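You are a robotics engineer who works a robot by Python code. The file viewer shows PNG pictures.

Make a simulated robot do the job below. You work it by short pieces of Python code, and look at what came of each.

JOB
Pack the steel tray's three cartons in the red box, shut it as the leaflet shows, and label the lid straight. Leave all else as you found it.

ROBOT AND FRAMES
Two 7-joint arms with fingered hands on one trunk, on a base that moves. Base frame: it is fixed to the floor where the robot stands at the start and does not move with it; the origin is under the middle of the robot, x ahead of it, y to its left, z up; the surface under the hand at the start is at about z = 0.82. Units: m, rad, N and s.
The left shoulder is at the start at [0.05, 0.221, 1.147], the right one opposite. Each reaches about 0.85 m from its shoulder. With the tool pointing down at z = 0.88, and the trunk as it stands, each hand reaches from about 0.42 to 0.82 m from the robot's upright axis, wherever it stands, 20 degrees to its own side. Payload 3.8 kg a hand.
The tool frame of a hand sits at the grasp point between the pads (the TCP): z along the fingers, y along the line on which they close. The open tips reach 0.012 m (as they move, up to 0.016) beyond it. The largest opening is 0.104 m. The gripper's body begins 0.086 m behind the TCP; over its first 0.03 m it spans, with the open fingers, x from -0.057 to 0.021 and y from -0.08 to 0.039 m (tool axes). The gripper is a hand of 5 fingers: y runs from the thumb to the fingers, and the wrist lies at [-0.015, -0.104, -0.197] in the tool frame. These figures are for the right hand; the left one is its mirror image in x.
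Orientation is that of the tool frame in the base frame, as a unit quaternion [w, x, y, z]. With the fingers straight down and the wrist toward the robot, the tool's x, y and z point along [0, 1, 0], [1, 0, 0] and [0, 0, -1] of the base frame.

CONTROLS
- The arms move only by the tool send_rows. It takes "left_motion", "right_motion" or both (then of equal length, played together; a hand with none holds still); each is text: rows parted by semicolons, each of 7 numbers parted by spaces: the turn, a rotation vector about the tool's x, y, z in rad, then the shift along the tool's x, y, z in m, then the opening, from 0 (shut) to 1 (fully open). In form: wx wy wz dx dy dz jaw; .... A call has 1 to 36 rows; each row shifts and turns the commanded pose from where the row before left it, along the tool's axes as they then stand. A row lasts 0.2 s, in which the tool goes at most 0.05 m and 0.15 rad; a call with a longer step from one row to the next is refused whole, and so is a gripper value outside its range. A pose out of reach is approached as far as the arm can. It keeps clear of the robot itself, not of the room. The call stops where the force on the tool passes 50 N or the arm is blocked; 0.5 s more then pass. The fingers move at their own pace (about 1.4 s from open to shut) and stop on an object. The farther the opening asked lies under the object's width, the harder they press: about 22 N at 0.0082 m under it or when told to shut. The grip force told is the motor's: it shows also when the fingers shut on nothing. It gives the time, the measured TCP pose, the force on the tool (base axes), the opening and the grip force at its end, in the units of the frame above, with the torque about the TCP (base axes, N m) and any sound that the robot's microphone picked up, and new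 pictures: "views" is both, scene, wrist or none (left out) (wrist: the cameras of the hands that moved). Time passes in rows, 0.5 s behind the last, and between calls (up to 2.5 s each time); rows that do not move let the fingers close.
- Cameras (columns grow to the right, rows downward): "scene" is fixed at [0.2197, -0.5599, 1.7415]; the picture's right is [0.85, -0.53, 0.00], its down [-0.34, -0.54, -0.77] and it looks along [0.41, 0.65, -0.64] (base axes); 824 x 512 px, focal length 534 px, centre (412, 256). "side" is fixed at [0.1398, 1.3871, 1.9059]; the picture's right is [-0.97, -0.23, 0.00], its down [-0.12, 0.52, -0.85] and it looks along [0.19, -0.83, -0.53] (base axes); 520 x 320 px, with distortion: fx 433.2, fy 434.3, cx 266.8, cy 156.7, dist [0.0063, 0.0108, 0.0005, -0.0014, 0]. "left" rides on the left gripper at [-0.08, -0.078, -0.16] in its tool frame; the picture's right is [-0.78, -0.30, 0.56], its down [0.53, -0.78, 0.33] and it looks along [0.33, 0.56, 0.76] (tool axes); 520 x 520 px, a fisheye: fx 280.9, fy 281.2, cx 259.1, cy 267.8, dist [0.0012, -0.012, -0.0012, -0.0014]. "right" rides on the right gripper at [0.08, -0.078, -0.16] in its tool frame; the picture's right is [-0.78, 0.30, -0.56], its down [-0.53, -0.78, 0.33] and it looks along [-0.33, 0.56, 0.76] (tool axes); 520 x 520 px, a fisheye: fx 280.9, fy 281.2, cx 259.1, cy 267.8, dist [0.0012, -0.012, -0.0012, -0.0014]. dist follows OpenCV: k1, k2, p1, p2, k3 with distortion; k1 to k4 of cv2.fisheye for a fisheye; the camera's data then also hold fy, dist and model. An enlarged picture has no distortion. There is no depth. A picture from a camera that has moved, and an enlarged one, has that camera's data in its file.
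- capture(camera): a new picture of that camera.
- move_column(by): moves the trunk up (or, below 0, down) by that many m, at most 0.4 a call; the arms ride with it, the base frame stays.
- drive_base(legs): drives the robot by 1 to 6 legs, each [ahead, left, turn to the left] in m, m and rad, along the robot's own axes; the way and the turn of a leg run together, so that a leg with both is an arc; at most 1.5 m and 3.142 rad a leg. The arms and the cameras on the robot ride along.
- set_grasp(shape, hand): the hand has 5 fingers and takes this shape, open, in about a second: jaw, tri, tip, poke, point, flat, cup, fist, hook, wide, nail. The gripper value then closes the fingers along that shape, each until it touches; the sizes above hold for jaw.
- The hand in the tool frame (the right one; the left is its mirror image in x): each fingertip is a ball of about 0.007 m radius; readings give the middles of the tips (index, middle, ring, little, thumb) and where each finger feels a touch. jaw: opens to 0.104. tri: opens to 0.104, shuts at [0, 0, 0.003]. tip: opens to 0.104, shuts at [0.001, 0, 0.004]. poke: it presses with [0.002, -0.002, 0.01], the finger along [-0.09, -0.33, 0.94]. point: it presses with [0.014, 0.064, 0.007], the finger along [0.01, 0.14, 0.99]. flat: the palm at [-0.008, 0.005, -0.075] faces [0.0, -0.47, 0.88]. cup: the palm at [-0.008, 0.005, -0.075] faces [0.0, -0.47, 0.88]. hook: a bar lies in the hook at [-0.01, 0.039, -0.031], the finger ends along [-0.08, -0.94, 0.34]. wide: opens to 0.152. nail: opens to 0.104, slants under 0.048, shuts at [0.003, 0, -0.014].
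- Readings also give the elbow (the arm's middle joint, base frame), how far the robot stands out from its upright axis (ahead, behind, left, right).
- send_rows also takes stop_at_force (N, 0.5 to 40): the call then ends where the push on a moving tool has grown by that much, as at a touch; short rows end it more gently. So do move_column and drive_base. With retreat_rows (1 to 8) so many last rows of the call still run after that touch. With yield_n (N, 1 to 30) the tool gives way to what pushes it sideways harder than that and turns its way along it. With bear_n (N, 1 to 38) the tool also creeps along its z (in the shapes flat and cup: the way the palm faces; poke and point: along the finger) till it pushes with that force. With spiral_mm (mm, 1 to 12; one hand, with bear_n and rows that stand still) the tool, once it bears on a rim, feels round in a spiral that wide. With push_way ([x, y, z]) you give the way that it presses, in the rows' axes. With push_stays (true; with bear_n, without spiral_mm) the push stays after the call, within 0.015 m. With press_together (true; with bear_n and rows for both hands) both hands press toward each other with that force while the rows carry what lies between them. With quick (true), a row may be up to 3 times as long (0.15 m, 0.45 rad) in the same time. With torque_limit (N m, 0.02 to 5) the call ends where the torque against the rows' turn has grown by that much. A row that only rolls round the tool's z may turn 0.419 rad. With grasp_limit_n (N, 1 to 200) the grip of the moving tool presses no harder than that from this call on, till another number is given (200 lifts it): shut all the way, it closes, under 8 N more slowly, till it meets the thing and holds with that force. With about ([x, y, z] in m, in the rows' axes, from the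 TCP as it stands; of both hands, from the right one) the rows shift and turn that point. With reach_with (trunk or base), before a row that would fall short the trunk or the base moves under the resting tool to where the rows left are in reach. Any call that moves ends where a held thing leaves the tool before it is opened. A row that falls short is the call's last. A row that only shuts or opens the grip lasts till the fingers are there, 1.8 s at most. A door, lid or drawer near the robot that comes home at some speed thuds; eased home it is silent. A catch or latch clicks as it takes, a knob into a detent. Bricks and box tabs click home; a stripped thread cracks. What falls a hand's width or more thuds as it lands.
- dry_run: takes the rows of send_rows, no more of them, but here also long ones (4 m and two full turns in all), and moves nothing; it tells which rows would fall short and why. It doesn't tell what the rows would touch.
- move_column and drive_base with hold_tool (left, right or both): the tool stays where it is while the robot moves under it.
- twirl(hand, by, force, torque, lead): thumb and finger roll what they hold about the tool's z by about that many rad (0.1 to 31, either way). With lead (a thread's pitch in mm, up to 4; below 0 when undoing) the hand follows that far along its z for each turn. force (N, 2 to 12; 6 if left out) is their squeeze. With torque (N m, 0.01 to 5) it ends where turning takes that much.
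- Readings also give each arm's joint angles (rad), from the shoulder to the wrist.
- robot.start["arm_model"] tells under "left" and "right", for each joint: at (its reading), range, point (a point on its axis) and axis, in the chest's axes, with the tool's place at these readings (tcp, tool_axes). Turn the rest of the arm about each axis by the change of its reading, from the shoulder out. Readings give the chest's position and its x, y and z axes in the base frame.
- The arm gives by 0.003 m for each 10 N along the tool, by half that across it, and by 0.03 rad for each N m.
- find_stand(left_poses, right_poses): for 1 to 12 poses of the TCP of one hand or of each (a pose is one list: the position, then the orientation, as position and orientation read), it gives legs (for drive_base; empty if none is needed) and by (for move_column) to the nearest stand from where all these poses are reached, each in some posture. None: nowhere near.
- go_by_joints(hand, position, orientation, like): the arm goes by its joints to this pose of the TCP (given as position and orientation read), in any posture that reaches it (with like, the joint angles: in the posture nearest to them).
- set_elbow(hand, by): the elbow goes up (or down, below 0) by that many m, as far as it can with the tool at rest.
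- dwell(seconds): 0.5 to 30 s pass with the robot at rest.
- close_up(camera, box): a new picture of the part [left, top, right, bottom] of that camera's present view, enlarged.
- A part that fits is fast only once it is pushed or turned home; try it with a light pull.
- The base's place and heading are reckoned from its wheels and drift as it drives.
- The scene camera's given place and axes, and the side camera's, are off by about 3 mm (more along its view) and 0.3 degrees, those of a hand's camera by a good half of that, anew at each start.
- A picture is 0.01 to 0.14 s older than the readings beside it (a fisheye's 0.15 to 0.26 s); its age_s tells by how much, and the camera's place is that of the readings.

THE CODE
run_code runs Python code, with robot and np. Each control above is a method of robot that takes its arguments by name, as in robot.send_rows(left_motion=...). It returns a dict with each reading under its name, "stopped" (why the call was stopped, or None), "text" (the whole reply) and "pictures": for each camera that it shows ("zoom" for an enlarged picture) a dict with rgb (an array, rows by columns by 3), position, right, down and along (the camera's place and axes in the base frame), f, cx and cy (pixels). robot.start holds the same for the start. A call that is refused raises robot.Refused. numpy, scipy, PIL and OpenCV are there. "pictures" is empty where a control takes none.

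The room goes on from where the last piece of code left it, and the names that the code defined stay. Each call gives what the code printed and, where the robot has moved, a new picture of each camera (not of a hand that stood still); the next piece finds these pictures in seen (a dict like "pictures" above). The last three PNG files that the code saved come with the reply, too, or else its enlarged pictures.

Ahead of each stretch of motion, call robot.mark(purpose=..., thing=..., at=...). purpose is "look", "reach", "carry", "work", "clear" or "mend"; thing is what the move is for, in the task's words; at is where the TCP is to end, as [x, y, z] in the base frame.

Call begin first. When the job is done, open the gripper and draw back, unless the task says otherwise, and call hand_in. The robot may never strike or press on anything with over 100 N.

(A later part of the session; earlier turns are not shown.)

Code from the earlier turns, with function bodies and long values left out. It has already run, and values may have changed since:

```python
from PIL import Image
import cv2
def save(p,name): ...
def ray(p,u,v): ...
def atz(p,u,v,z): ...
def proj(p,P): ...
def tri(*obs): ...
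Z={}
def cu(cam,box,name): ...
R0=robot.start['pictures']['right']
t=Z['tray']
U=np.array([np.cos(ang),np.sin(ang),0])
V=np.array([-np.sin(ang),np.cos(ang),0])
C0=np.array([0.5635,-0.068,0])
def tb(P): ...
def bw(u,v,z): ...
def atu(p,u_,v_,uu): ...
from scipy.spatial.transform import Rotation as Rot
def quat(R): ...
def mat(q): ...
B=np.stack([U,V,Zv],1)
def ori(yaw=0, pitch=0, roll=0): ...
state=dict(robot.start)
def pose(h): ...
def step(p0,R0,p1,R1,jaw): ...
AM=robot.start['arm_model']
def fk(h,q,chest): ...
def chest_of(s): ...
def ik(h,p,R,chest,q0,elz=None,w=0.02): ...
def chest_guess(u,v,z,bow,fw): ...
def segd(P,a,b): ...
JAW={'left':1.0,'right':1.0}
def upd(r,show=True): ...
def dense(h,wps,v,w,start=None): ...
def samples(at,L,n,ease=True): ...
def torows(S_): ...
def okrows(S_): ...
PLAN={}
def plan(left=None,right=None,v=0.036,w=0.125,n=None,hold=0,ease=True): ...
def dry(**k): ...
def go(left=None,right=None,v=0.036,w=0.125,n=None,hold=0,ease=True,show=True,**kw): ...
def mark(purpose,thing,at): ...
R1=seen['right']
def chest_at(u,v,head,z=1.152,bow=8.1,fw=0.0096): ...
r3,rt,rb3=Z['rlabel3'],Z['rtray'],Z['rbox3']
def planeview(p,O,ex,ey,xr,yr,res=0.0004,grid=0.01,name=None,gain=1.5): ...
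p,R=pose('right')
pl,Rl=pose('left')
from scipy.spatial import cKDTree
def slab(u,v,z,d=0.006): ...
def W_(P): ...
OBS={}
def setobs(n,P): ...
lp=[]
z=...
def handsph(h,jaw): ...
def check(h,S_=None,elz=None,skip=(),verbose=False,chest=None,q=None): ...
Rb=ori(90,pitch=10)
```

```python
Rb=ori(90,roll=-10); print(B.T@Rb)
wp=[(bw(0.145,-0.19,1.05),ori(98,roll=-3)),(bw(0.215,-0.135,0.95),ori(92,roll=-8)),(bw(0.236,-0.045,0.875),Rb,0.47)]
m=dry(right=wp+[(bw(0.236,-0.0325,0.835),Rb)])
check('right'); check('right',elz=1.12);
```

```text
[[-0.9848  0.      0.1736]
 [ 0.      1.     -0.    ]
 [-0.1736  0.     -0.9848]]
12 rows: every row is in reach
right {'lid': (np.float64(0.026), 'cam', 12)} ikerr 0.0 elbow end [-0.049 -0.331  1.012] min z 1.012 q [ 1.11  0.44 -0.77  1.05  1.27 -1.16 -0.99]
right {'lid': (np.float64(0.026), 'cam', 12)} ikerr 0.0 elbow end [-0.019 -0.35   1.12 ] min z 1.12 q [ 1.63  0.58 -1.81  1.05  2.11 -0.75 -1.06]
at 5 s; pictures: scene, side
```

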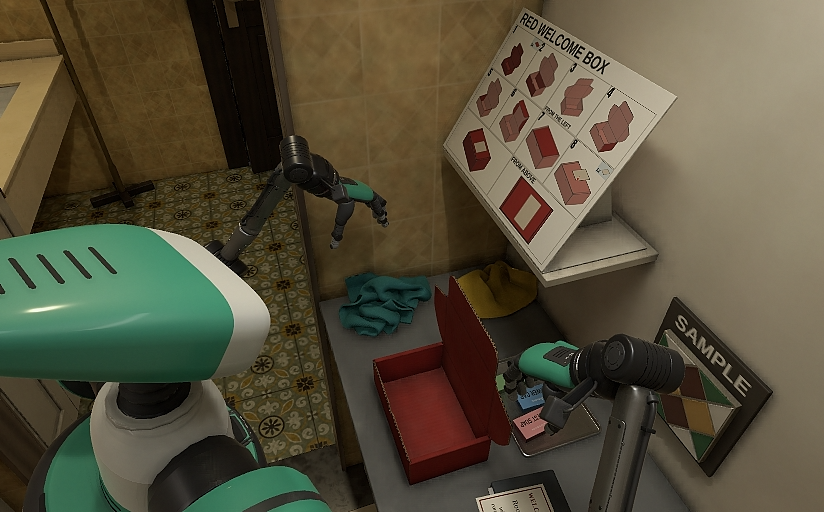

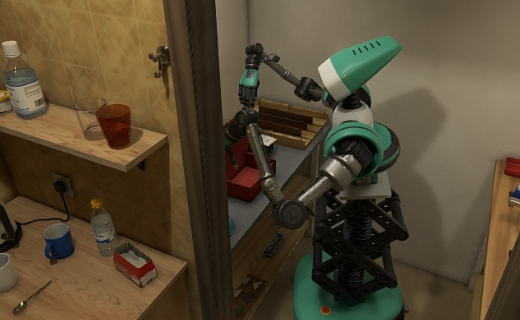

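```python
mark('reach','blue carton (shower cap)',bw(0.236,-0.0325,0.835))
r=go(right=[(bw(0.145,-0.19,1.05),ori(98,roll=-3)),(bw(0.21,-0.14,0.96),ori(92,roll=-8)),(bw(0.234,-0.065,0.885),Rb,0.47)])
print(r['right_fingertips'])
cu('right',[170,230,350,410],'a')
```

```text
t 7.5 stopped: None
  left box [-0.0506  0.2819  1.089 ] F [0.3, -0.4, -0.2] gap 0.1038 grip 0.1 elbow [-0.338  0.336  1.024] q [1.04, 0.674, -0.253, 2.046, 0.798, -2.012, 0.532]
  right box [ 0.2297 -0.0635  0.8854] F [-0.4, -0.3, 0.1] gap 0.048 grip 0.2 elbow [-0.048 -0.363  1.024] q [1.133, 0.562, -0.744, 1.208, 1.323, -1.258, -0.929]
[[0.0057, 0.0312, 0.0039], [-0.0113, 0.0306, 0.0044], [-0.0272, 0.0321, 0.0], [-0.042, 0.0341, -0.0123], [-0.0005, -0.0321, 0.0026]]
at 7 s; pictures: scene, right, side, a.png
```

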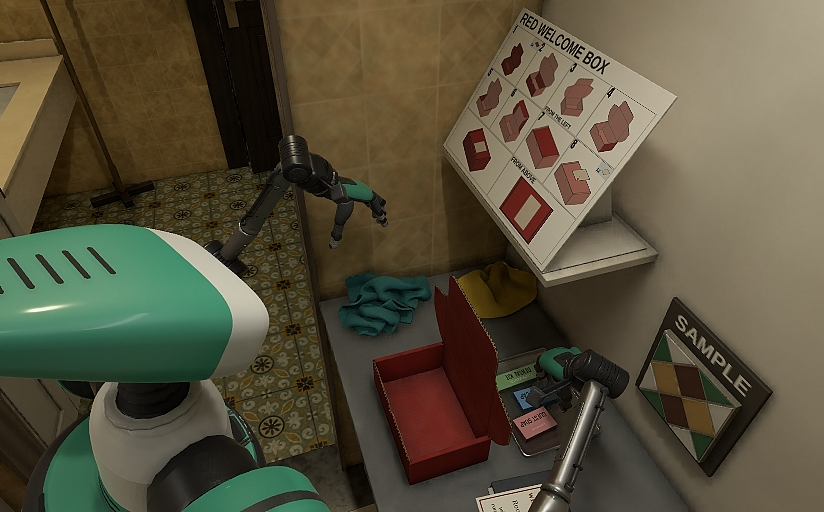

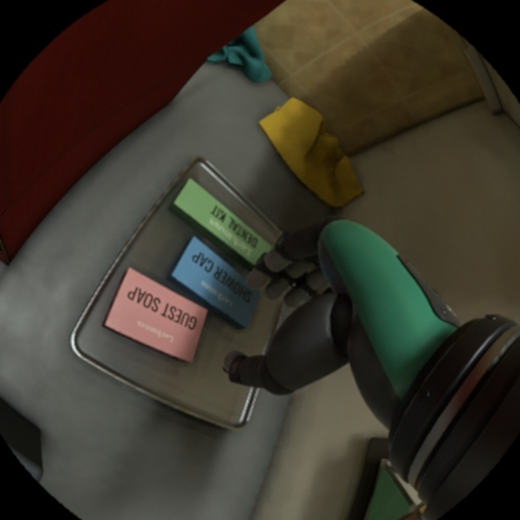

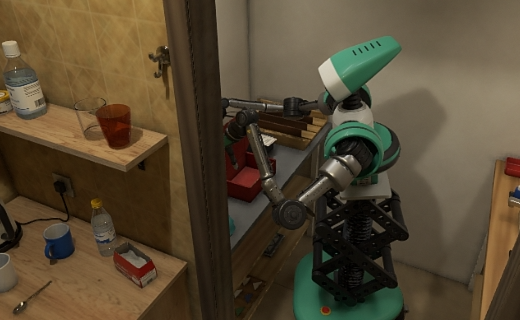

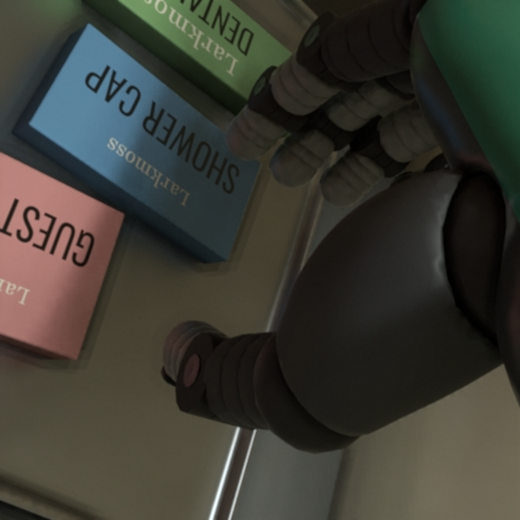

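```python
a=cu('right',[95,165,295,365],'a')
def top(p,z,ur,vr,name,res=0.0003,gain=1.6): 
    # picture: right = -v, down = -u ; labels are -v and -u
    return planeview(p,bw(0,0,z),-V,-U,(-vr[1],-vr[0]),(-ur[1],-ur[0]),res=res,name=name,gain=gain)
top(a,0.836,(0.13,0.29),(-0.13,0.06),'top',res=0.00025)
pr,Rr=pose('right'); print(tb(pr), tb(a['position']), tb(pr+Rr@np.array([0.08,-0.078,-0.16])))
print(robot.capture(camera='right')['text'])
```

```text
[ 0.2297 -0.0635  0.8854] [ 0.1235 -0.1412  1.0296] [ 0.1233 -0.1417  1.0291]
taken
at 7 s; pictures: a.png, top.png
```

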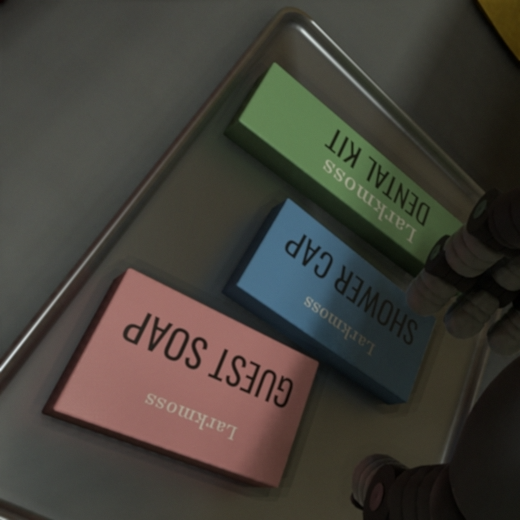

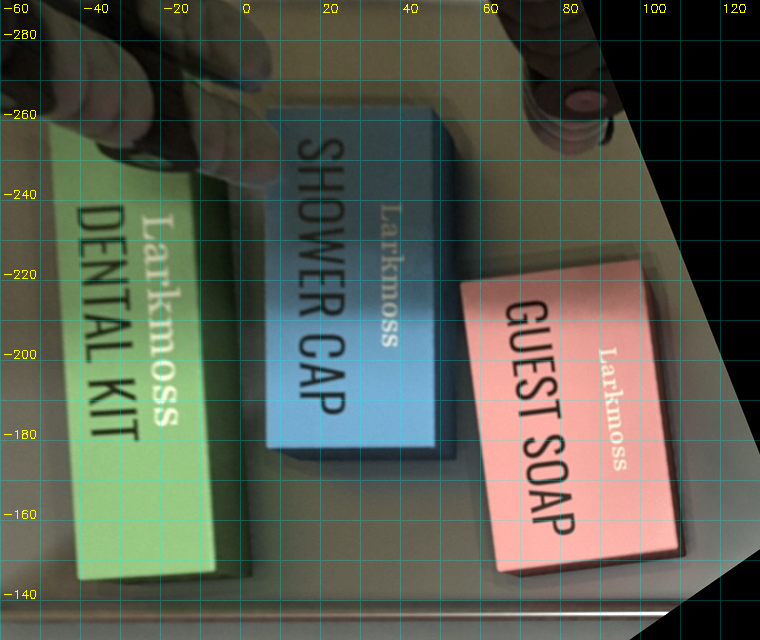

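```python
def overlay(p,h,name,extra=None):
    im=np.ascontiguousarray(np.clip(np.asarray(p['rgb']).astype(float)*1.8,0,255).astype(np.uint8)); pp,R=pose(h)
    for tip in state[h+'_fingertips']:
        P=pp+R@np.array(tip); uv=proj(p,P)[0]; rr=0.007*p['f']/((P-p['position'])@p['along'])
        cv2.circle(im,(int(uv[0]),int(uv[1])),int(rr),(255,255,0),1)
    if extra is not None:
        for uv in proj(p,extra): cv2.circle(im,(int(uv[0]),int(uv[1])),2,(0,255,255),-1)
    Image.fromarray(im).save(name+'.png')
a=cu('right',[200,250,340,390],'a'); overlay(a,'right','ov')
```

```text
at 7 s; pictures: a.png, ov.png
```

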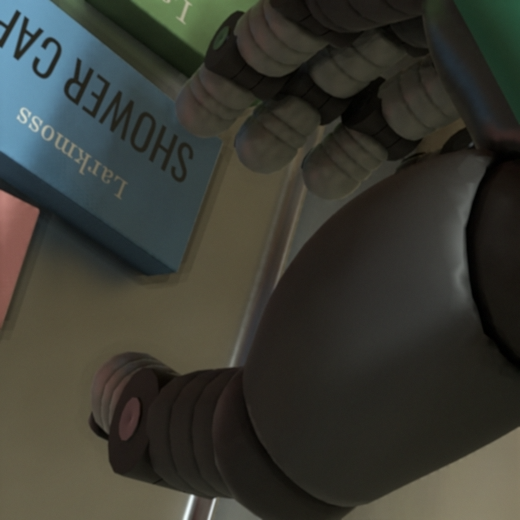

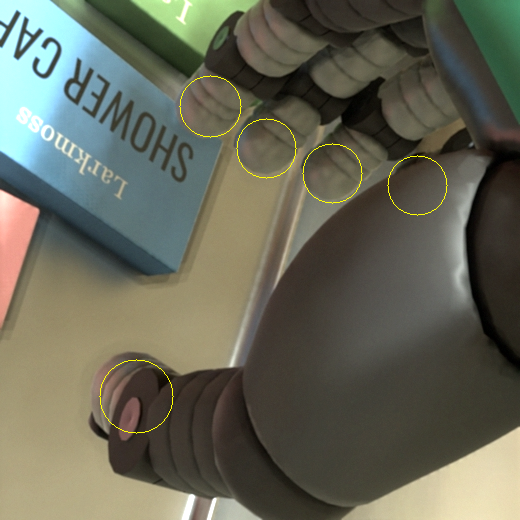

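```python
r=go(right=[(bw(0.234,-0.032,0.856),Rb),(bw(0.234,-0.030,0.8345),Rb)],v=0.012,stop_at_force=3)
print(r['text'][:600])
a=cu('right',[160,220,360,420],'a')
```

```text
t 10.9 stopped: stopped in row 7 (right hand): the force on the tool changed by as much as was asked; the commanded pose now lies on the row's line, as far along as the tool got
  left box [-0.0508  0.2819  1.0889] F [-0.6, 0.6, -0.3] gap 0.1038 grip 0.1 elbow [-0.338  0.336  1.024] q [1.04, 0.674, -0.253, 2.046, 0.798, -2.012, 0.532]
  right box [ 0.2353 -0.0311  0.8378] F [0.4, -0.5, -0.5] gap 0.0492 grip 0.1 elbow [-0.048 -0.329  1.012] q [1.121, 0.447, -0.777, 1.059, 1.274, -1.161, -0.99]
  right_touch [None, [-0.0096, 0.0447, 0.0007], None, None, None]
t: 10.9
left_position: [0.5784, 0.2181, 1.0889]
left_orientation: [0.0, 0.662, 0.75, 0.0]
left_force: [-0.6, 0.6, -0.3]
left_moment: [-0.01, -0.02, 0.0]
left_finger_gap: 0.1038
left_gripper_force: 0.1
left_shape: jaw
left_fingertips: [[-0.0055, 0.058, 0.0031], [0.0112, 0.0585, 0.0042], [0.0278, 0.06, 0.0], [0.0427, 0.0567, -0.0188], [-0.0005, -0.0591, 0.0021]]
left_joint angles: [1.04, 0.674, -0.253, 2.046, 0.798, -2.012, 0.532]
left_elbow: [0.3112, 0.3363, 1.0235]
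right_position: [0.7855, -0.152, 0.8378]
right_orientation: [0.089, 0.114, 0.989, -0.01]
right_force: [0.4, -0.5, -0.5]
right_mome
at 11 s; pictures: scene, right, side, a.png
```

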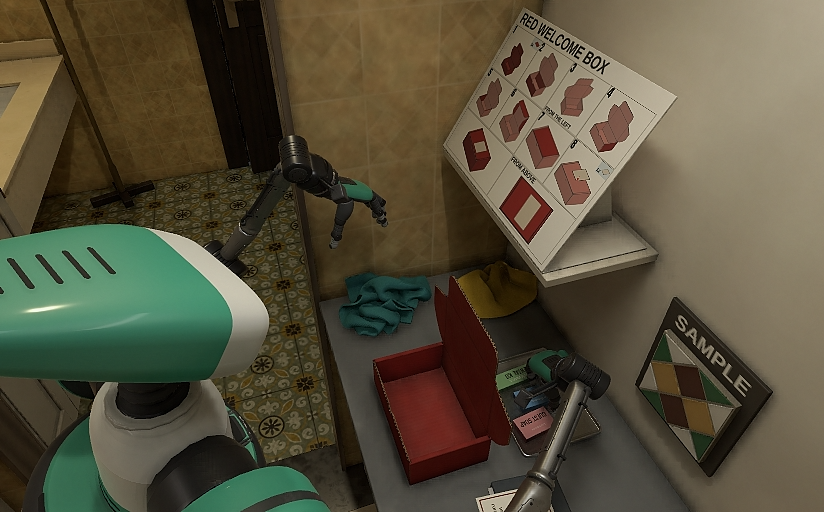

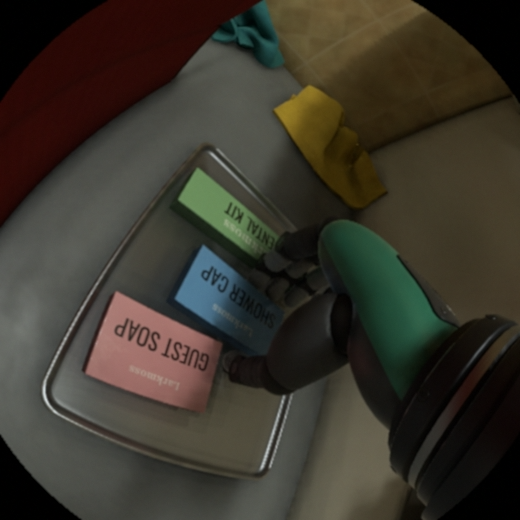

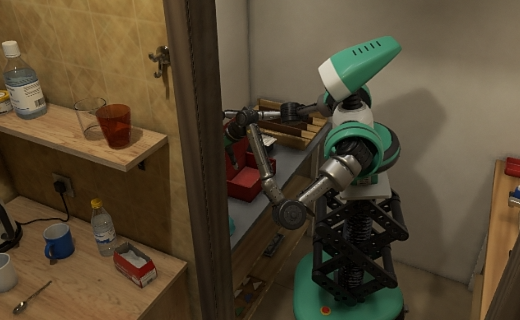

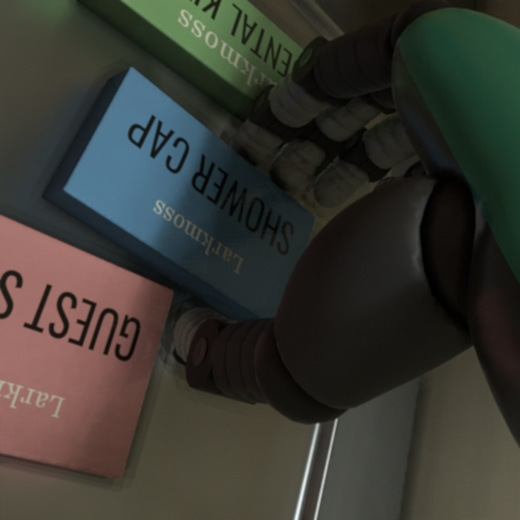

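```python
def rows(h,txt,show=True,**kw):
    kw.setdefault('views','none'); r=robot.send_rows(**{h+'_motion':txt},**kw); JAW[h]=float(txt.split(';')[-1].split()[-1]); return upd(r,show)
r=rows('right','0 0 0 0 0 0 0.42; 0 0 0 0 -0.0005 0.002 0.40; 0 0 0 0 0 0 0.25',grasp_limit_n=10)
print(r['right_fingertips'])
a=cu('right',[160,220,360,420],'a')
```

```text
t 12.8 stopped: None
  left box [-0.051   0.2819  1.089 ] F [0.3, -0.6, 0.0] gap 0.1038 grip 0.0 elbow [-0.338  0.336  1.024] q [1.04, 0.674, -0.253, 2.046, 0.798, -2.012, 0.532]
  right box [ 0.2355 -0.0316  0.8381] F [0.2, 0.7, 4.1] gap 0.0367 grip 9.8 elbow [-0.048 -0.331  1.012] q [1.121, 0.447, -0.775, 1.056, 1.276, -1.157, -0.995]
  right_touch [[0.0069, 0.0231, 0.0069], [-0.0104, 0.0213, 0.0043], [-0.0256, 0.0191, 0.0067], None, [0.0009, -0.0215, 0.0029]]
[[0.006, 0.0258, 0.0037], [-0.0109, 0.0254, 0.0048], [-0.0273, 0.0219, -0.0002], [-0.043, 0.0232, -0.0117], [0.0003, -0.0261, 0.0034]]
at 13 s; pictures: scene, right, side, a.png
```

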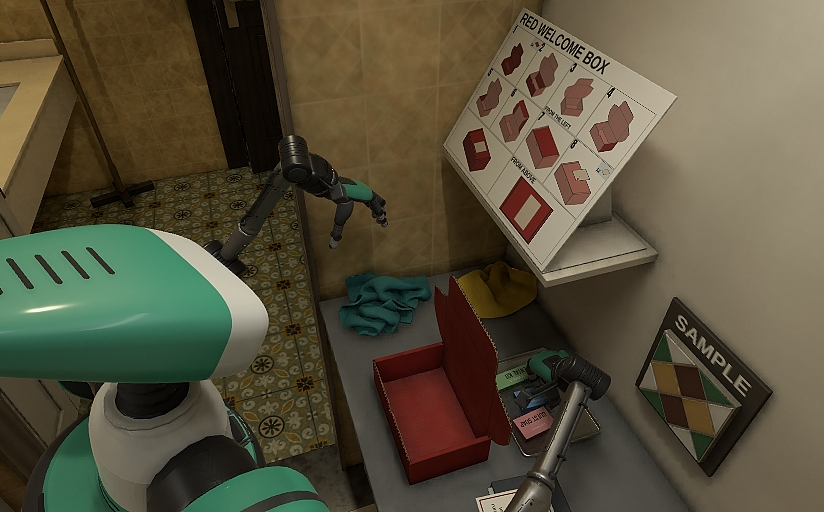

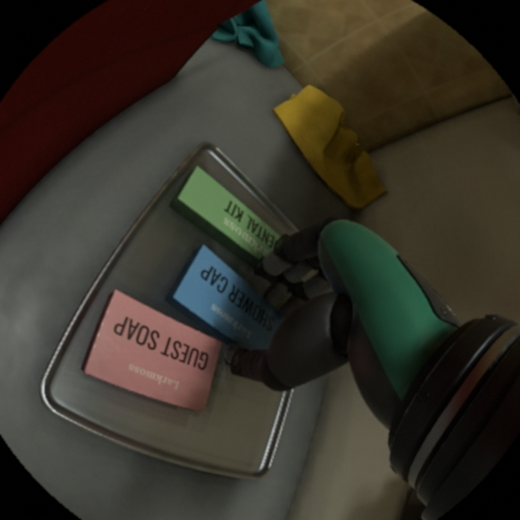

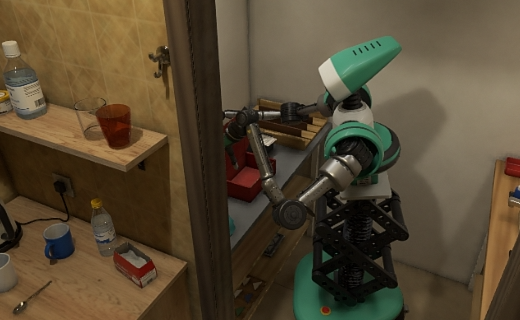

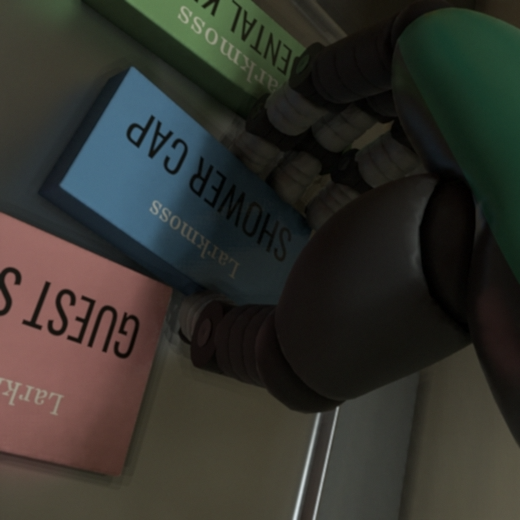

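```python
mark('carry','blue carton (shower cap)',bw(0.012,0.03,0.838))
r=go(right=[(bw(0.2355,-0.032,0.852),Rb),(bw(0.233,-0.045,0.872),Rb)],v=0.012)
print(r['right_fingertips'])
a=cu('right',[160,220,360,420],'a')
```

```text
t 14.3 stopped: None
  left box [-0.0506  0.2819  1.0889] F [-0.9, -0.2, 0.3] gap 0.1038 grip 0.1 elbow [-0.338  0.336  1.024] q [1.04, 0.674, -0.253, 2.046, 0.798, -2.012, 0.532]
  right box [ 0.2333 -0.044   0.8698] F [0.1, -0.4, 0.6] gap 0.0371 grip 9.7 elbow [-0.047 -0.343  1.022] q [1.145, 0.49, -0.754, 1.124, 1.288, -1.232, -0.949]
  right_touch [[0.0062, 0.0204, 0.004], [-0.0111, 0.0217, 0.0037], [-0.0263, 0.02, 0.0064], None, [-0.0004, -0.0209, 0.0024]]
[[0.006, 0.0258, 0.0037], [-0.0109, 0.0254, 0.0048], [-0.0273, 0.0219, -0.0002], [-0.0422, 0.0221, -0.0118], [-0.0003, -0.0261, 0.0033]]
at 14 s; pictures: scene, right, side, a.png
```

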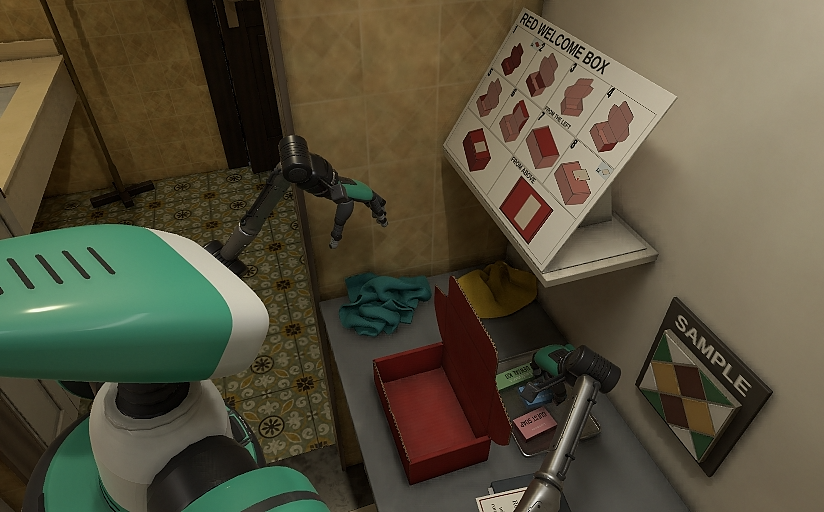

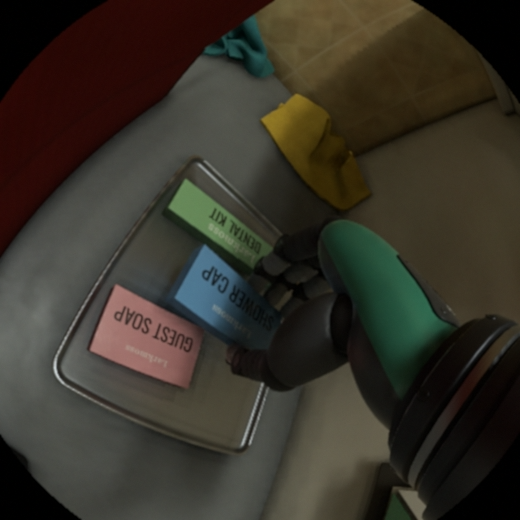

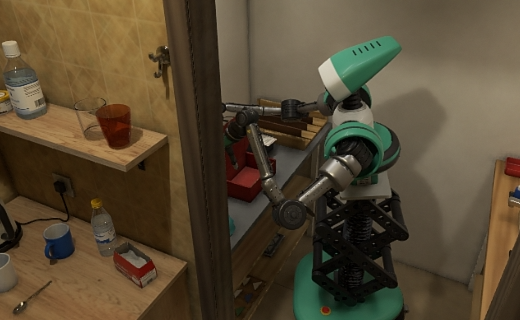

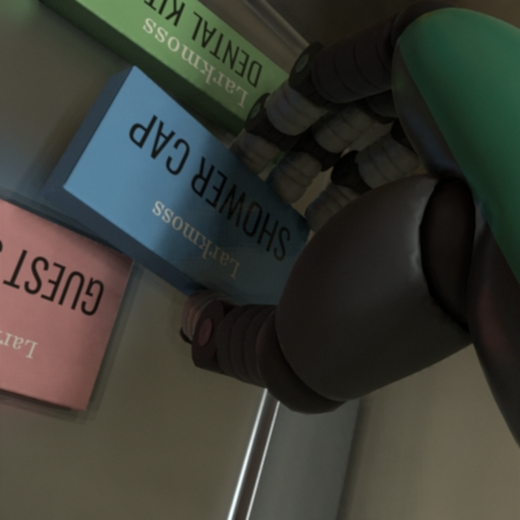

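```python
wp=[(bw(0.212,-0.15,0.92),Rb),(bw(0.145,-0.243,0.95),Rb),(bw(0.03,-0.243,0.955),Rb),(bw(-0.008,-0.13,0.945),Rb),(bw(0.002,0.005,0.915),Rb),(bw(0.008,0.03,0.852),Rb)]
m=plan(right=wp,v=0.04); print(len(PLAN['right']))
check('right')
print(robot.dry_run(**m)['text'][:200])
```

```text
19
right {'lid': (np.float64(0.013), 'finger', 10), 'walls': (np.float64(0.023), 'finger', 18)} ikerr 0.0 elbow end [-0.028 -0.357  1.218] min z 1.023 q [-1.09  2.57  0.89  1.96  1.24 -0.41  0.33]
every row is in reach
right fingertips at the last pose, as now bent (base frame): [[0.579, -0.016, 0.848], [0.595, -0.019, 0.851], [0.609, -0.027, 0.857], [0.622, -0.03, 0.872], [0.573, -0.068, 0.85]
at 14 s; pictures: scene, side
```

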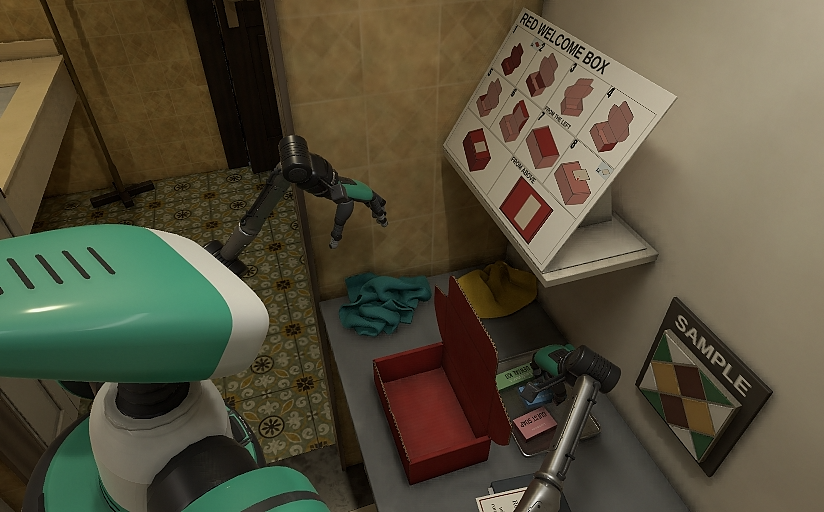

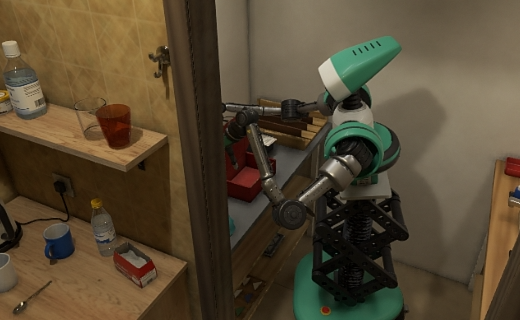

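```python
def ik(h,p,R,chest,q0,elz=None,w=None):
    rg=np.array(AM[h]['range']); q=np.array(q0,float)
    for it in range(60):
        T,TR,pts,ax=fk(h,q,chest)
        e=np.concatenate([p-T,Rot.from_matrix(R@TR.T).as_rotvec()])
        J=np.vstack([np.cross(ax,T-pts).T,ax.T])
        if elz is not None:
            je=np.array([np.cross(ax[i],pts[3]-pts[i])[2] if i<3 else 0 for i in range(7)])
            J=np.vstack([J,je*0.3]); e=np.append(e,(elz-pts[3][2])*0.3)
        if np.linalg.norm(e)<2e-5: break
        free=np.ones(7,bool)
        for _ in range(3):
            Jf=J*free; dq=Jf.T@np.linalg.solve(Jf@Jf.T+1e-4*np.eye(len(e)),e)
            bad=((q<=rg[:,0]+1e-6)&(dq<0))|((q>=rg[:,1]-1e-6)&(dq>0))
            if not bad.any(): break
            free&=~bad
        mx=np.abs(dq).max()
        if mx>0.05: dq*=0.05/mx
        q=np.clip(q+dq,rg[:,0],rg[:,1])
    T,TR,pts,ax=fk(h,q,chest)
    return q,np.linalg.norm(T-p),Rot.from_matrix(TR@R.T).magnitude(),pts
def trace(h,S_=None,q=None,chest=None,every=1):
    q=state[h+'_joint angles'] if q is None else q; c=chest or chest_of(state)
    for i,(p,R,j) in enumerate(S_ or PLAN[h]):
        q,e,er,pts=ik(h,p,R,c,q)
        if i%every==0: print(i,tb(p).round(3),np.round(q,2),tb(pts[3]).round(2),round(e,3),round(er,2))
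trace('right')
```

```text
0 [ 0.233 -0.044  0.87 ] [ 1.14  0.49 -0.76  1.13  1.29 -1.23 -0.95] [-0.05 -0.34  1.02] 0.0 0.0
1 [ 0.232 -0.063  0.88 ] [ 1.13  0.54 -0.73  1.18  1.31 -1.26 -0.95] [-0.05 -0.36  1.02] 0.0 0.0
2 [ 0.226 -0.1    0.898] [ 1.09  0.65 -0.69  1.29  1.36 -1.3  -0.94] [-0.06 -0.39  1.03] 0.0 0.0
3 [ 0.217 -0.136  0.914] [ 1.05  0.76 -0.64  1.4   1.41 -1.34 -0.93] [-0.07 -0.42  1.03] 0.0 0.0
4 [ 0.204 -0.173  0.928] [ 0.99  0.87 -0.58  1.49  1.48 -1.36 -0.93] [-0.08 -0.45  1.03] 0.0 0.0
5 [ 0.182 -0.214  0.94 ] [ 0.89  1.01 -0.5   1.61  1.57 -1.36 -0.94] [-0.1  -0.49  1.04] 0.0 0.0
6 [ 0.154 -0.241  0.949] [ 0.76  1.16 -0.42  1.74  1.67 -1.32 -0.93] [-0.13 -0.53  1.06] 0.0 0.0
7 [ 0.119 -0.243  0.952] [ 0.62  1.3  -0.35  1.9   1.75 -1.22 -0.88] [-0.15 -0.55  1.08] 0.0 0.0
8 [ 0.07  -0.243  0.954] [ 0.41  1.63 -0.29  2.09  1.97 -0.95 -0.89] [-0.18 -0.58  1.16] 0.0 0.0
9 [ 0.033 -0.243  0.955] [ 0.5   1.86 -0.46  2.24  2.13 -0.76 -0.95] [-0.21 -0.58  1.22] 0.0 0.0
10 [ 0.013 -0.226  0.954] [ 0.47  1.87 -0.43  2.32  2.08 -0.72 -0.85] [-0.21 -0.58  1.23] 0.0 0.0
11 [-0.002 -0.18   0.95 ] [ 0.02  1.69  0.08  2.37  1.78 -0.8  -0.54] [-0.18 -0.57  1.18] 0.0 0.0
12 [-0.008 -0.132  0.945] [-0.32  2.04  0.36  2.36  1.83 -0.51 -0.38] [-0.14 -0.52  1.26] 0.0 0.0
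13 [-0.007 -0.089  0.94 ] [-0.46  2.26  0.48  2.3   1.81 -0.37 -0.21] [-0.11 -0.47  1.3 ] 0.0 0.0
14 [-0.003 -0.043  0.932] [-0.55  2.47  0.55  2.22  1.78 -0.27 -0.05] [-0.09 -0.41  1.32] 0.0 0.0
15 [ 0.    -0.006  0.921] [-0.68  2.57  0.66  2.12  1.64 -0.28  0.13] [-0.07 -0.38  1.31] 0.0 0.0
16 [0.004 0.016 0.9  ] [-0.85  2.57  0.79  2.05  1.47 -0.36  0.24] [-0.05 -0.37  1.27] 0.0 0.0
17 [0.007 0.027 0.869] [-1.02  2.57  0.86  1.99  1.31 -0.4   0.31] [-0.03 -0.36  1.24] 0.0 0.0
18 [0.008 0.03  0.852] [-1.09  2.57  0.89  1.96  1.24 -0.41  0.33] [-0.03 -0.36  1.22] 0.0 0.0
at 14 s; pictures: none, as the robot has not moved
```

```python
st0=robot.start
at,L=dense('right',[([0.45,-0.25,1.10],ori(85+13.2),0.5)],0.036,0.125,start=(np.array(st0['right_position']),mat(st0['right_orientation']),1))
trace('right',samples(at,L,13),q=st0['right_joint angles'],chest=chest_of(st0),every=13)
for y1,y2,y3,ro in ((75,55,20,-10),(60,30,0,-10),(80,70,70,-10)):
    print('yaws',y1,y2,y3)
    o=lambda y: ori(y,roll=ro)
    wp=[(bw(0.212,-0.15,0.91),Rb),(bw(0.145,-0.243,0.93),o(y1)),(bw(0.03,-0.243,0.935),o(y2)),(bw(-0.008,-0.13,0.935),o((y2+y3)/2)),(bw(0.002,0.005,0.915),o(y3)),(bw(0.008,0.03,0.852),o(y3))]
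    m=plan(right=wp,v=0.04); trace('right',every=3)
```

```text
0 [-0.084 -0.199  0.936] [ 0.32  0.54 -0.    2.39  0.49 -1.82  0.4 ] [-0.36 -0.4   0.91] 0.0 0.0
13 [-0.069 -0.203  1.1  ] [ 1.14  0.78 -0.24  1.7   1.72 -2.01 -0.67] [-0.23 -0.42  1.05] 0.0 0.0
yaws 75 55 20
0 [ 0.233 -0.044  0.87 ] [ 1.14  0.49 -0.76  1.13  1.29 -1.23 -0.95] [-0.05 -0.34  1.02] 0.0 0.0
3 [ 0.216 -0.138  0.906] [ 1.03  0.76 -0.64  1.4   1.41 -1.32 -0.94] [-0.07 -0.42  1.03] 0.0 0.0
6 [ 0.152 -0.242  0.929] [ 0.65  1.24 -0.41  1.86  1.56 -1.13 -0.65] [-0.15 -0.54  1.07] 0.0 0.0
9 [ 0.032 -0.243  0.935] [ 0.49  1.92 -0.52  2.45  1.33 -0.62  0.26] [-0.22 -0.58  1.24] 0.0 0.0
12 [-0.008 -0.131  0.935] [ 0.72  0.95 -0.66  2.51  0.66 -1.67  0.73] [-0.12 -0.48  1.01] 0.003 0.0
15 [ 0.001 -0.005  0.919] [ 0.97  0.4  -1.    2.13  0.31 -1.97  0.97] [-0.08 -0.32  0.97] 0.0 0.0
18 [0.008 0.03  0.852] [ 0.92  0.32 -1.12  1.94  0.2  -1.82  1.05] [-0.09 -0.3   0.96] 0.0 0.0
yaws 60 30 0
0 [ 0.233 -0.044  0.87 ] [ 1.14  0.49 -0.76  1.13  1.29 -1.23 -0.95] [-0.05 -0.34  1.02] 0.0 0.0
3 [ 0.216 -0.138  0.906] [ 1.03  0.76 -0.64  1.4   1.41 -1.32 -0.94] [-0.07 -0.42  1.03] 0.0 0.0
6 [ 0.176 -0.222  0.925] [ 0.76  1.12 -0.48  1.79  1.42 -1.17 -0.56] [-0.13 -0.52  1.05] 0.0 0.0
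9 [ 0.11  -0.243  0.932] [ 0.51  1.49 -0.4   2.19  1.23 -0.96  0.14] [-0.17 -0.57  1.13] 0.0 0.0
12 [ 0.028 -0.243  0.935] [ 0.45  1.65 -0.39  2.51  0.94 -1.12  0.87] [-0.19 -0.58  1.17] 0.009 0.0
15 [-0.008 -0.127  0.935] [ 0.89  0.79 -0.87  2.46  0.51 -2.    1.11] [-0.09 -0.44  1.  ] 0.0 0.0
18 [ 0.001 -0.004  0.919] [ 1.42  0.42 -1.41  2.    0.72 -2.01  1.62] [-0.03 -0.3   1.07] 0.0 0.0
21 [0.008 0.03  0.852] [ 1.35  0.31 -1.51  1.8   0.61 -1.89  1.67] [-0.04 -0.27  1.05] 0.0 0.0
yaws 80 70 70
0 [ 0.233 -0.044  0.87 ] [ 1.14  0.49 -0.76  1.13  1.29 -1.23 -0.95] [-0.05 -0.34  1.02] 0.0 0.0
3 [ 0.216 -0.138  0.906] [ 1.03  0.76 -0.64  1.4   1.41 -1.32 -0.94] [-0.07 -0.42  1.03] 0.0 0.0
6 [ 0.152 -0.242  0.929] [ 0.67  1.22 -0.41  1.82  1.6  -1.18 -0.76] [-0.14 -0.54  1.07] 0.0 0.0
9 [ 0.032 -0.243  0.935] [ 0.47  1.94 -0.52  2.37  1.73 -0.54 -0.32] [-0.22 -0.57  1.24] 0.0 0.0
12 [-0.008 -0.131  0.935] [ 0.54  1.1  -0.42  2.46  1.06 -1.3   0.1 ] [-0.15 -0.52  1.03] 0.0 0.0
15 [ 0.001 -0.005  0.919] [ 0.85  0.61 -0.8   2.2   0.74 -1.48  0.18] [-0.09 -0.39  0.97] 0.0 0.0
18 [0.008 0.03  0.852] [ 0.79  0.53 -0.91  2.03  0.6  -1.33  0.16] [-0.1  -0.37  0.95] 0.0 0.0
at 14 s; pictures: none, as the robot has not moved
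```

```python
def variant(wp,every=2,v=0.04):
    plan(right=wp,v=v); trace('right',every=every); check('right')
o=lambda y,ro=-10: ori(y,roll=ro)
print('A'); variant([(bw(0.212,-0.15,0.92),Rb),(bw(0.145,-0.243,0.96),o(90,0)),(bw(0.025,-0.243,0.97),o(90,5)),(bw(-0.02,-0.13,0.955),o(90,0)),(bw(-0.002,0.005,0.915),o(90,-7)),(bw(0.008,0.03,0.852),Rb)])
print('B'); variant([(bw(0.212,-0.15,0.94),Rb),(bw(0.145,-0.243,1.0),o(90)),(bw(0.03,-0.243,1.0),o(90)),(bw(-0.01,-0.13,0.975),o(90)),(bw(0.002,0.005,0.925),o(90)),(bw(0.008,0.03,0.852),Rb)])
```

```text
A
0 [ 0.233 -0.044  0.87 ] [ 1.14  0.49 -0.76  1.13  1.29 -1.23 -0.95] [-0.05 -0.34  1.02] 0.0 0.0
2 [ 0.227 -0.098  0.896] [ 1.09  0.65 -0.69  1.29  1.35 -1.3  -0.94] [-0.05 -0.39  1.03] 0.0 0.0
4 [ 0.206 -0.167  0.927] [ 1.02  0.84 -0.6   1.45  1.48 -1.38 -0.93] [-0.07 -0.44  1.04] 0.0 0.0
6 [ 0.162 -0.237  0.955] [ 0.91  1.04 -0.48  1.57  1.68 -1.5  -0.91] [-0.1  -0.5   1.05] 0.0 0.0
8 [ 0.088 -0.243  0.967] [ 0.71  1.25 -0.37  1.84  1.85 -1.42 -0.78] [-0.14 -0.54  1.08] 0.0 0.0
10 [ 0.018 -0.24   0.97 ] [ 0.44  1.63 -0.28  2.11  2.13 -1.13 -0.79] [-0.19 -0.58  1.17] 0.0 0.0
12 [-0.016 -0.163  0.96 ] [ 0.6   1.27 -0.36  2.27  1.71 -1.25 -0.41] [-0.15 -0.55  1.08] 0.0 0.0
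14 [-0.017 -0.079  0.946] [ 0.83  0.93 -0.62  2.23  1.37 -1.35 -0.22] [-0.1  -0.47  1.02] 0.0 0.0
16 [-0.004 -0.003  0.921] [ 0.93  0.68 -0.81  2.09  1.12 -1.35 -0.17] [-0.08 -0.41  0.99] 0.0 0.0
18 [0.006 0.027 0.868] [ 0.89  0.61 -0.92  1.99  0.95 -1.23 -0.21] [-0.09 -0.39  0.98] 0.0 0.0
right {'lid': (np.float64(0.014), 'finger', 19), 'walls': (np.float64(0.023), 'finger', 19), 'rack': (np.float64(0.014), 'elbow', 19)} ikerr 0.0 elbow end [-0.089 -0.385  0.97 ] min z 0.97 q [ 0.87  0.6  -0.93  1.96  0.92 -1.2  -0.22]
B
0 [ 0.233 -0.044  0.87 ] [ 1.14  0.49 -0.76  1.13  1.29 -1.23 -0.95] [-0.05 -0.34  1.02] 0.0 0.0
2 [ 0.228 -0.093  0.903] [ 1.11  0.63 -0.7   1.28  1.35 -1.31 -0.93] [-0.05 -0.38  1.03] 0.0 0.0
4 [ 0.21  -0.155  0.943] [ 1.06  0.81 -0.61  1.45  1.45 -1.39 -0.91] [-0.07 -0.44  1.04] 0.0 0.0
6 [ 0.175 -0.224  0.988] [ 0.96  1.04 -0.47  1.64  1.61 -1.45 -0.89] [-0.1  -0.5   1.06] 0.0 0.0
8 [ 0.116 -0.243  1.   ] [ 0.74  1.28 -0.32  1.9   1.77 -1.35 -0.82] [-0.14 -0.55  1.09] 0.0 0.0
10 [ 0.034 -0.243  1.   ] [ 0.6   1.85 -0.41  2.22  2.17 -0.89 -0.9 ] [-0.22 -0.58  1.22] 0.0 0.0
12 [-0.001 -0.19   0.989] [ 0.35  1.72 -0.12  2.36  1.92 -0.89 -0.58] [-0.19 -0.58  1.19] 0.0 0.0
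14 [-0.009 -0.105  0.969] [-0.33  2.17  0.44  2.33  1.94 -0.47 -0.34] [-0.13 -0.49  1.29] 0.0 0.0
16 [-0.002 -0.024  0.944] [-0.54  2.56  0.57  2.18  1.91 -0.25 -0.1 ] [-0.09 -0.39  1.33] 0.0 0.0
18 [0.005 0.02  0.898] [-0.88  2.57  0.81  2.04  1.45 -0.37  0.24] [-0.05 -0.36  1.27] 0.0 0.0
20 [0.008 0.03  0.852] [-1.09  2.57  0.89  1.96  1.24 -0.41  0.33] [-0.03 -0.36  1.22] 0.0 0.0
right {'lid': (np.float64(0.014), 'finger', 20), 'walls': (np.float64(0.023), 'finger', 20)} ikerr 0.0 elbow end [-0.028 -0.357  1.218] min z 1.023 q [-1.09  2.57  0.89  1.96  1.24 -0.41  0.33]
at 14 s; pictures: none, as the robot has not moved
```

```python
wp=[(bw(0.212,-0.15,0.92),Rb),(bw(0.145,-0.243,0.958),o(90,0)),(bw(0.022,-0.243,0.968),o(90,6)),(bw(-0.018,-0.13,0.955),o(90,0)),(bw(-0.002,0.012,0.925),o(90,-8))]
r=go(right=wp,v=0.038)
```

```text
t 18.3 stopped: None
  left box [-0.0505  0.2819  1.0889] F [-0.7, 0.0, -0.1] gap 0.1038 grip 0.0 elbow [-0.337  0.341  1.026] q [1.033, 0.675, -0.255, 2.046, 0.796, -2.007, 0.532]
  right box [-0.0022  0.012   0.9251] F [0.0, 0.0, -0.5] gap 0.037 grip 10.3 elbow [-0.073 -0.391  0.992] q [0.958, 0.632, -0.833, 2.065, 1.08, -1.356, -0.168]
  right_touch [[0.0065, 0.021, 0.0039], [-0.0108, 0.0202, 0.0044], [-0.0263, 0.0202, 0.0059], None, [-0.0002, -0.0212, 0.0035]]
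at 18 s; pictures: scene, right, side
```

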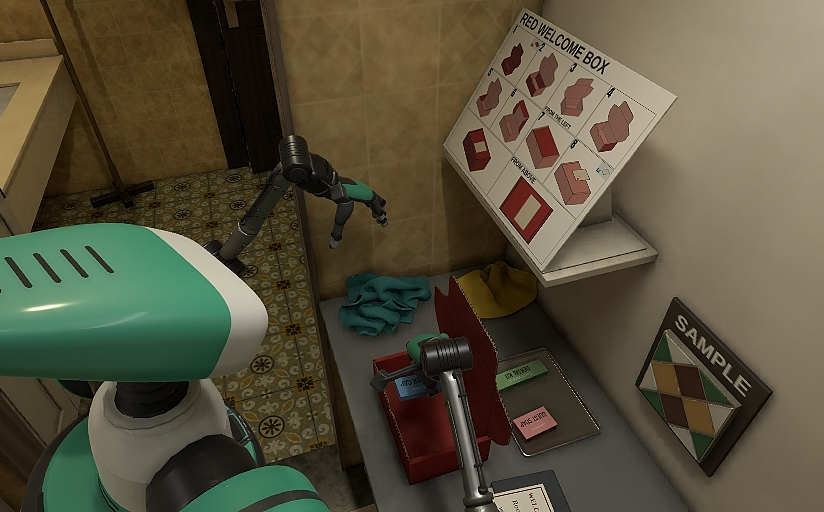

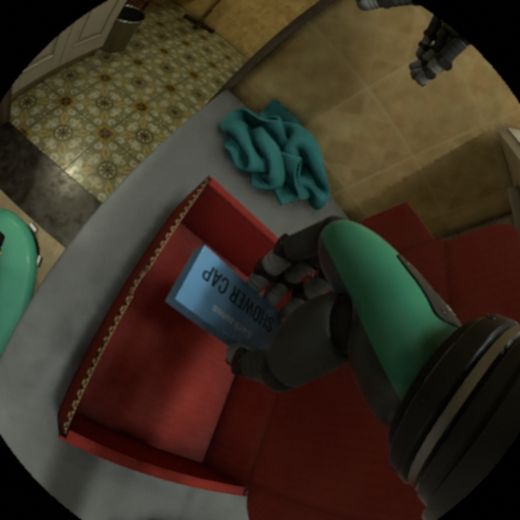

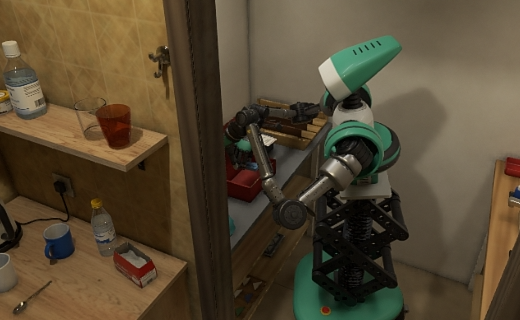

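```python
X,e=tri((Z['rlabel2'],228,443),(Z['rlabel3'],182,489)); print(tb(X),e)
X,e=tri((R1,78,418),(R0,313,443)); print(tb(X),e)
a=seen['right']
top(a,0.896,(-0.1,0.1),(-0.14,0.14),'top',res=0.0004)
cu('side',[240,85,340,160],'s')
plan(right=[(bw(0.008,0.03,0.87),Rb),(bw(0.01,0.032,0.838),Rb)],v=0.03); check('right');
```

```text
[ 0.1069 -0.3588  0.8746] [0.0003, 0.0003]
[-0.1157 -0.3545  0.8783] [0.0013, 0.0013]
right {'lid': (np.float64(0.012), 'finger', 4), 'walls': (np.float64(0.021), 'finger', 4), 'rack': (np.float64(0.009), 'elbow', 4)} ikerr 0.0 elbow end [-0.093 -0.384  0.966] min z 0.966 q [ 0.85  0.59 -0.94  1.93  0.91 -1.17 -0.24]
at 18 s; pictures: top.png, s.png
```

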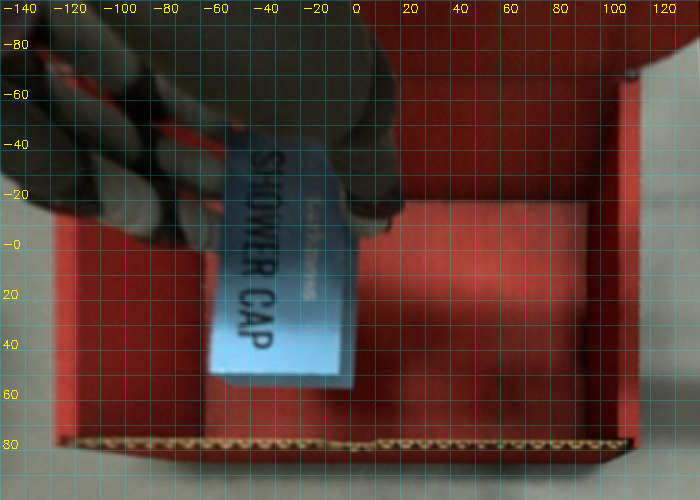

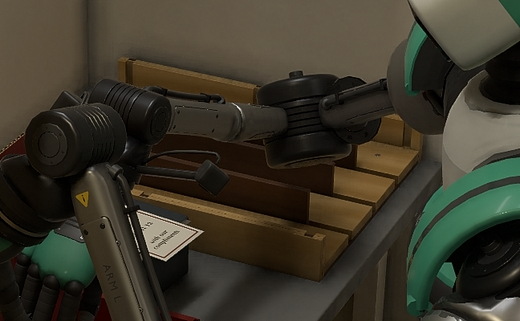

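```python
setobs('rack',slab((-0.12,0.28),(-0.68,-0.35),(0.82,0.885),0.012))
r=go(right=[(bw(0.006,0.031,0.875),Rb),(bw(0.008,0.033,0.839),Rb)],v=0.02)
mark('clear','blue carton (shower cap)',bw(0.0,0.01,0.93))
r=rows('right','0 0 0 0 0 0 0.52')
```

```text
t 19.8 stopped: None
  left box [-0.0506  0.282   1.0889] F [0.2, 0.0, -0.4] gap 0.1038 grip 0.0 elbow [-0.337  0.341  1.026] q [1.033, 0.674, -0.253, 2.046, 0.796, -2.007, 0.532]
  right box [0.0099 0.0305 0.8381] F [1.4, -0.9, 0.2] gap 0.0364 grip 9.9 elbow [-0.089 -0.388  0.969] q [0.848, 0.593, -0.944, 1.943, 0.901, -1.175, -0.239]
  right_touch [[0.0049, 0.0205, 0.003], [-0.0108, 0.0212, 0.0042], [-0.0273, 0.0209, 0.0067], None, [-0.0008, -0.0209, 0.0038]]
t 21.2 stopped: None
  left box [-0.0506  0.282   1.0889] F [-0.1, -0.3, -0.6] gap 0.1038 grip 0.2 elbow [-0.337  0.341  1.026] q [1.033, 0.675, -0.253, 2.046, 0.796, -2.007, 0.532]
  right box [0.01   0.0303 0.8383] F [-0.2, 0.0, -0.1] gap 0.0533 grip 0.2 elbow [-0.091 -0.389  0.965] q [0.848, 0.593, -0.944, 1.943, 0.901, -1.175, -0.239]
at 21 s; pictures: scene, right, side
```

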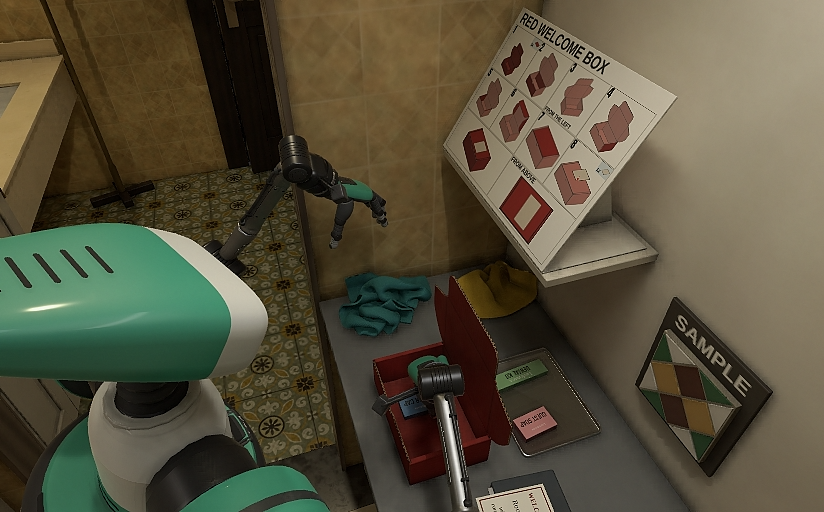

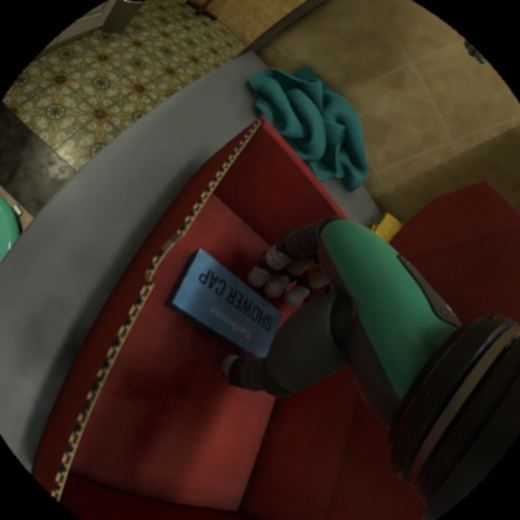

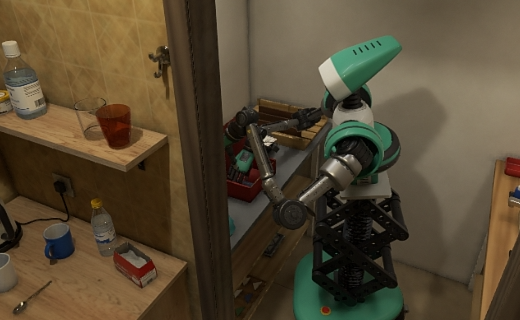

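```python
Rp=o(97,-2)
wp=[(bw(0.004,0.024,0.89),Rb,0.52),(bw(-0.006,-0.02,0.93),o(90,-6)),(bw(-0.018,-0.13,0.955),o(90,0)),(bw(0.022,-0.247,0.968),o(90,6)),(bw(0.145,-0.247,0.955),o(93,2),0.58),(bw(0.195,-0.15,0.905),o(96,0),0.6),(bw(0.191,-0.086,0.865),Rp),(bw(0.190,-0.0828,0.8365),Rp)]
m=plan(right=wp,v=0.038); print(len(PLAN['right'])); q=check('right'); print(robot.dry_run(**m)['text'][:60])
```

```text
21
right {'lid': (np.float64(0.012), 'finger', 0), 'walls': (np.float64(0.02), 'finger', 0), 'rack': (np.float64(0.029), 'elbow', 0)} ikerr 0.0 elbow end [-0.062 -0.368  1.004] min z 0.966 q [ 1.03  0.56 -0.69  1.18  1.41 -1.36 -1.06]
every row is in reach
right fingertips at the last pose, as
at 21 s; pictures: scene, side
```

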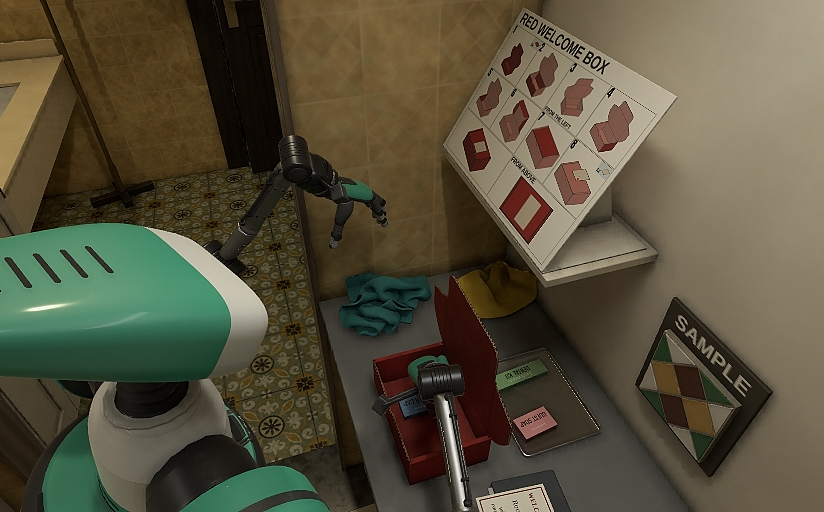

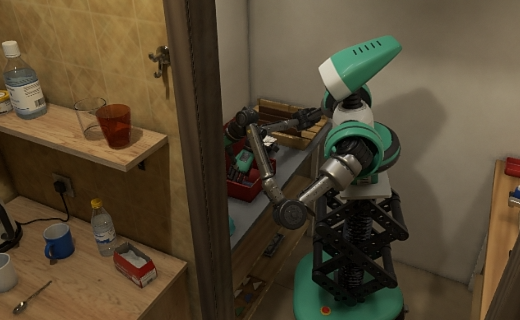

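```python
s_=cu('scene',[360,265,530,470],'a')
Image.fromarray(np.clip(np.dstack([Z['sbox']['rgb'][...,0],s_['rgb'][...,0],s_['rgb'][...,0]]).astype(float)*1.8,0,255).astype(np.uint8)).save('diff.png')
```

```text
at 21 s; pictures: a.png, diff.png
```

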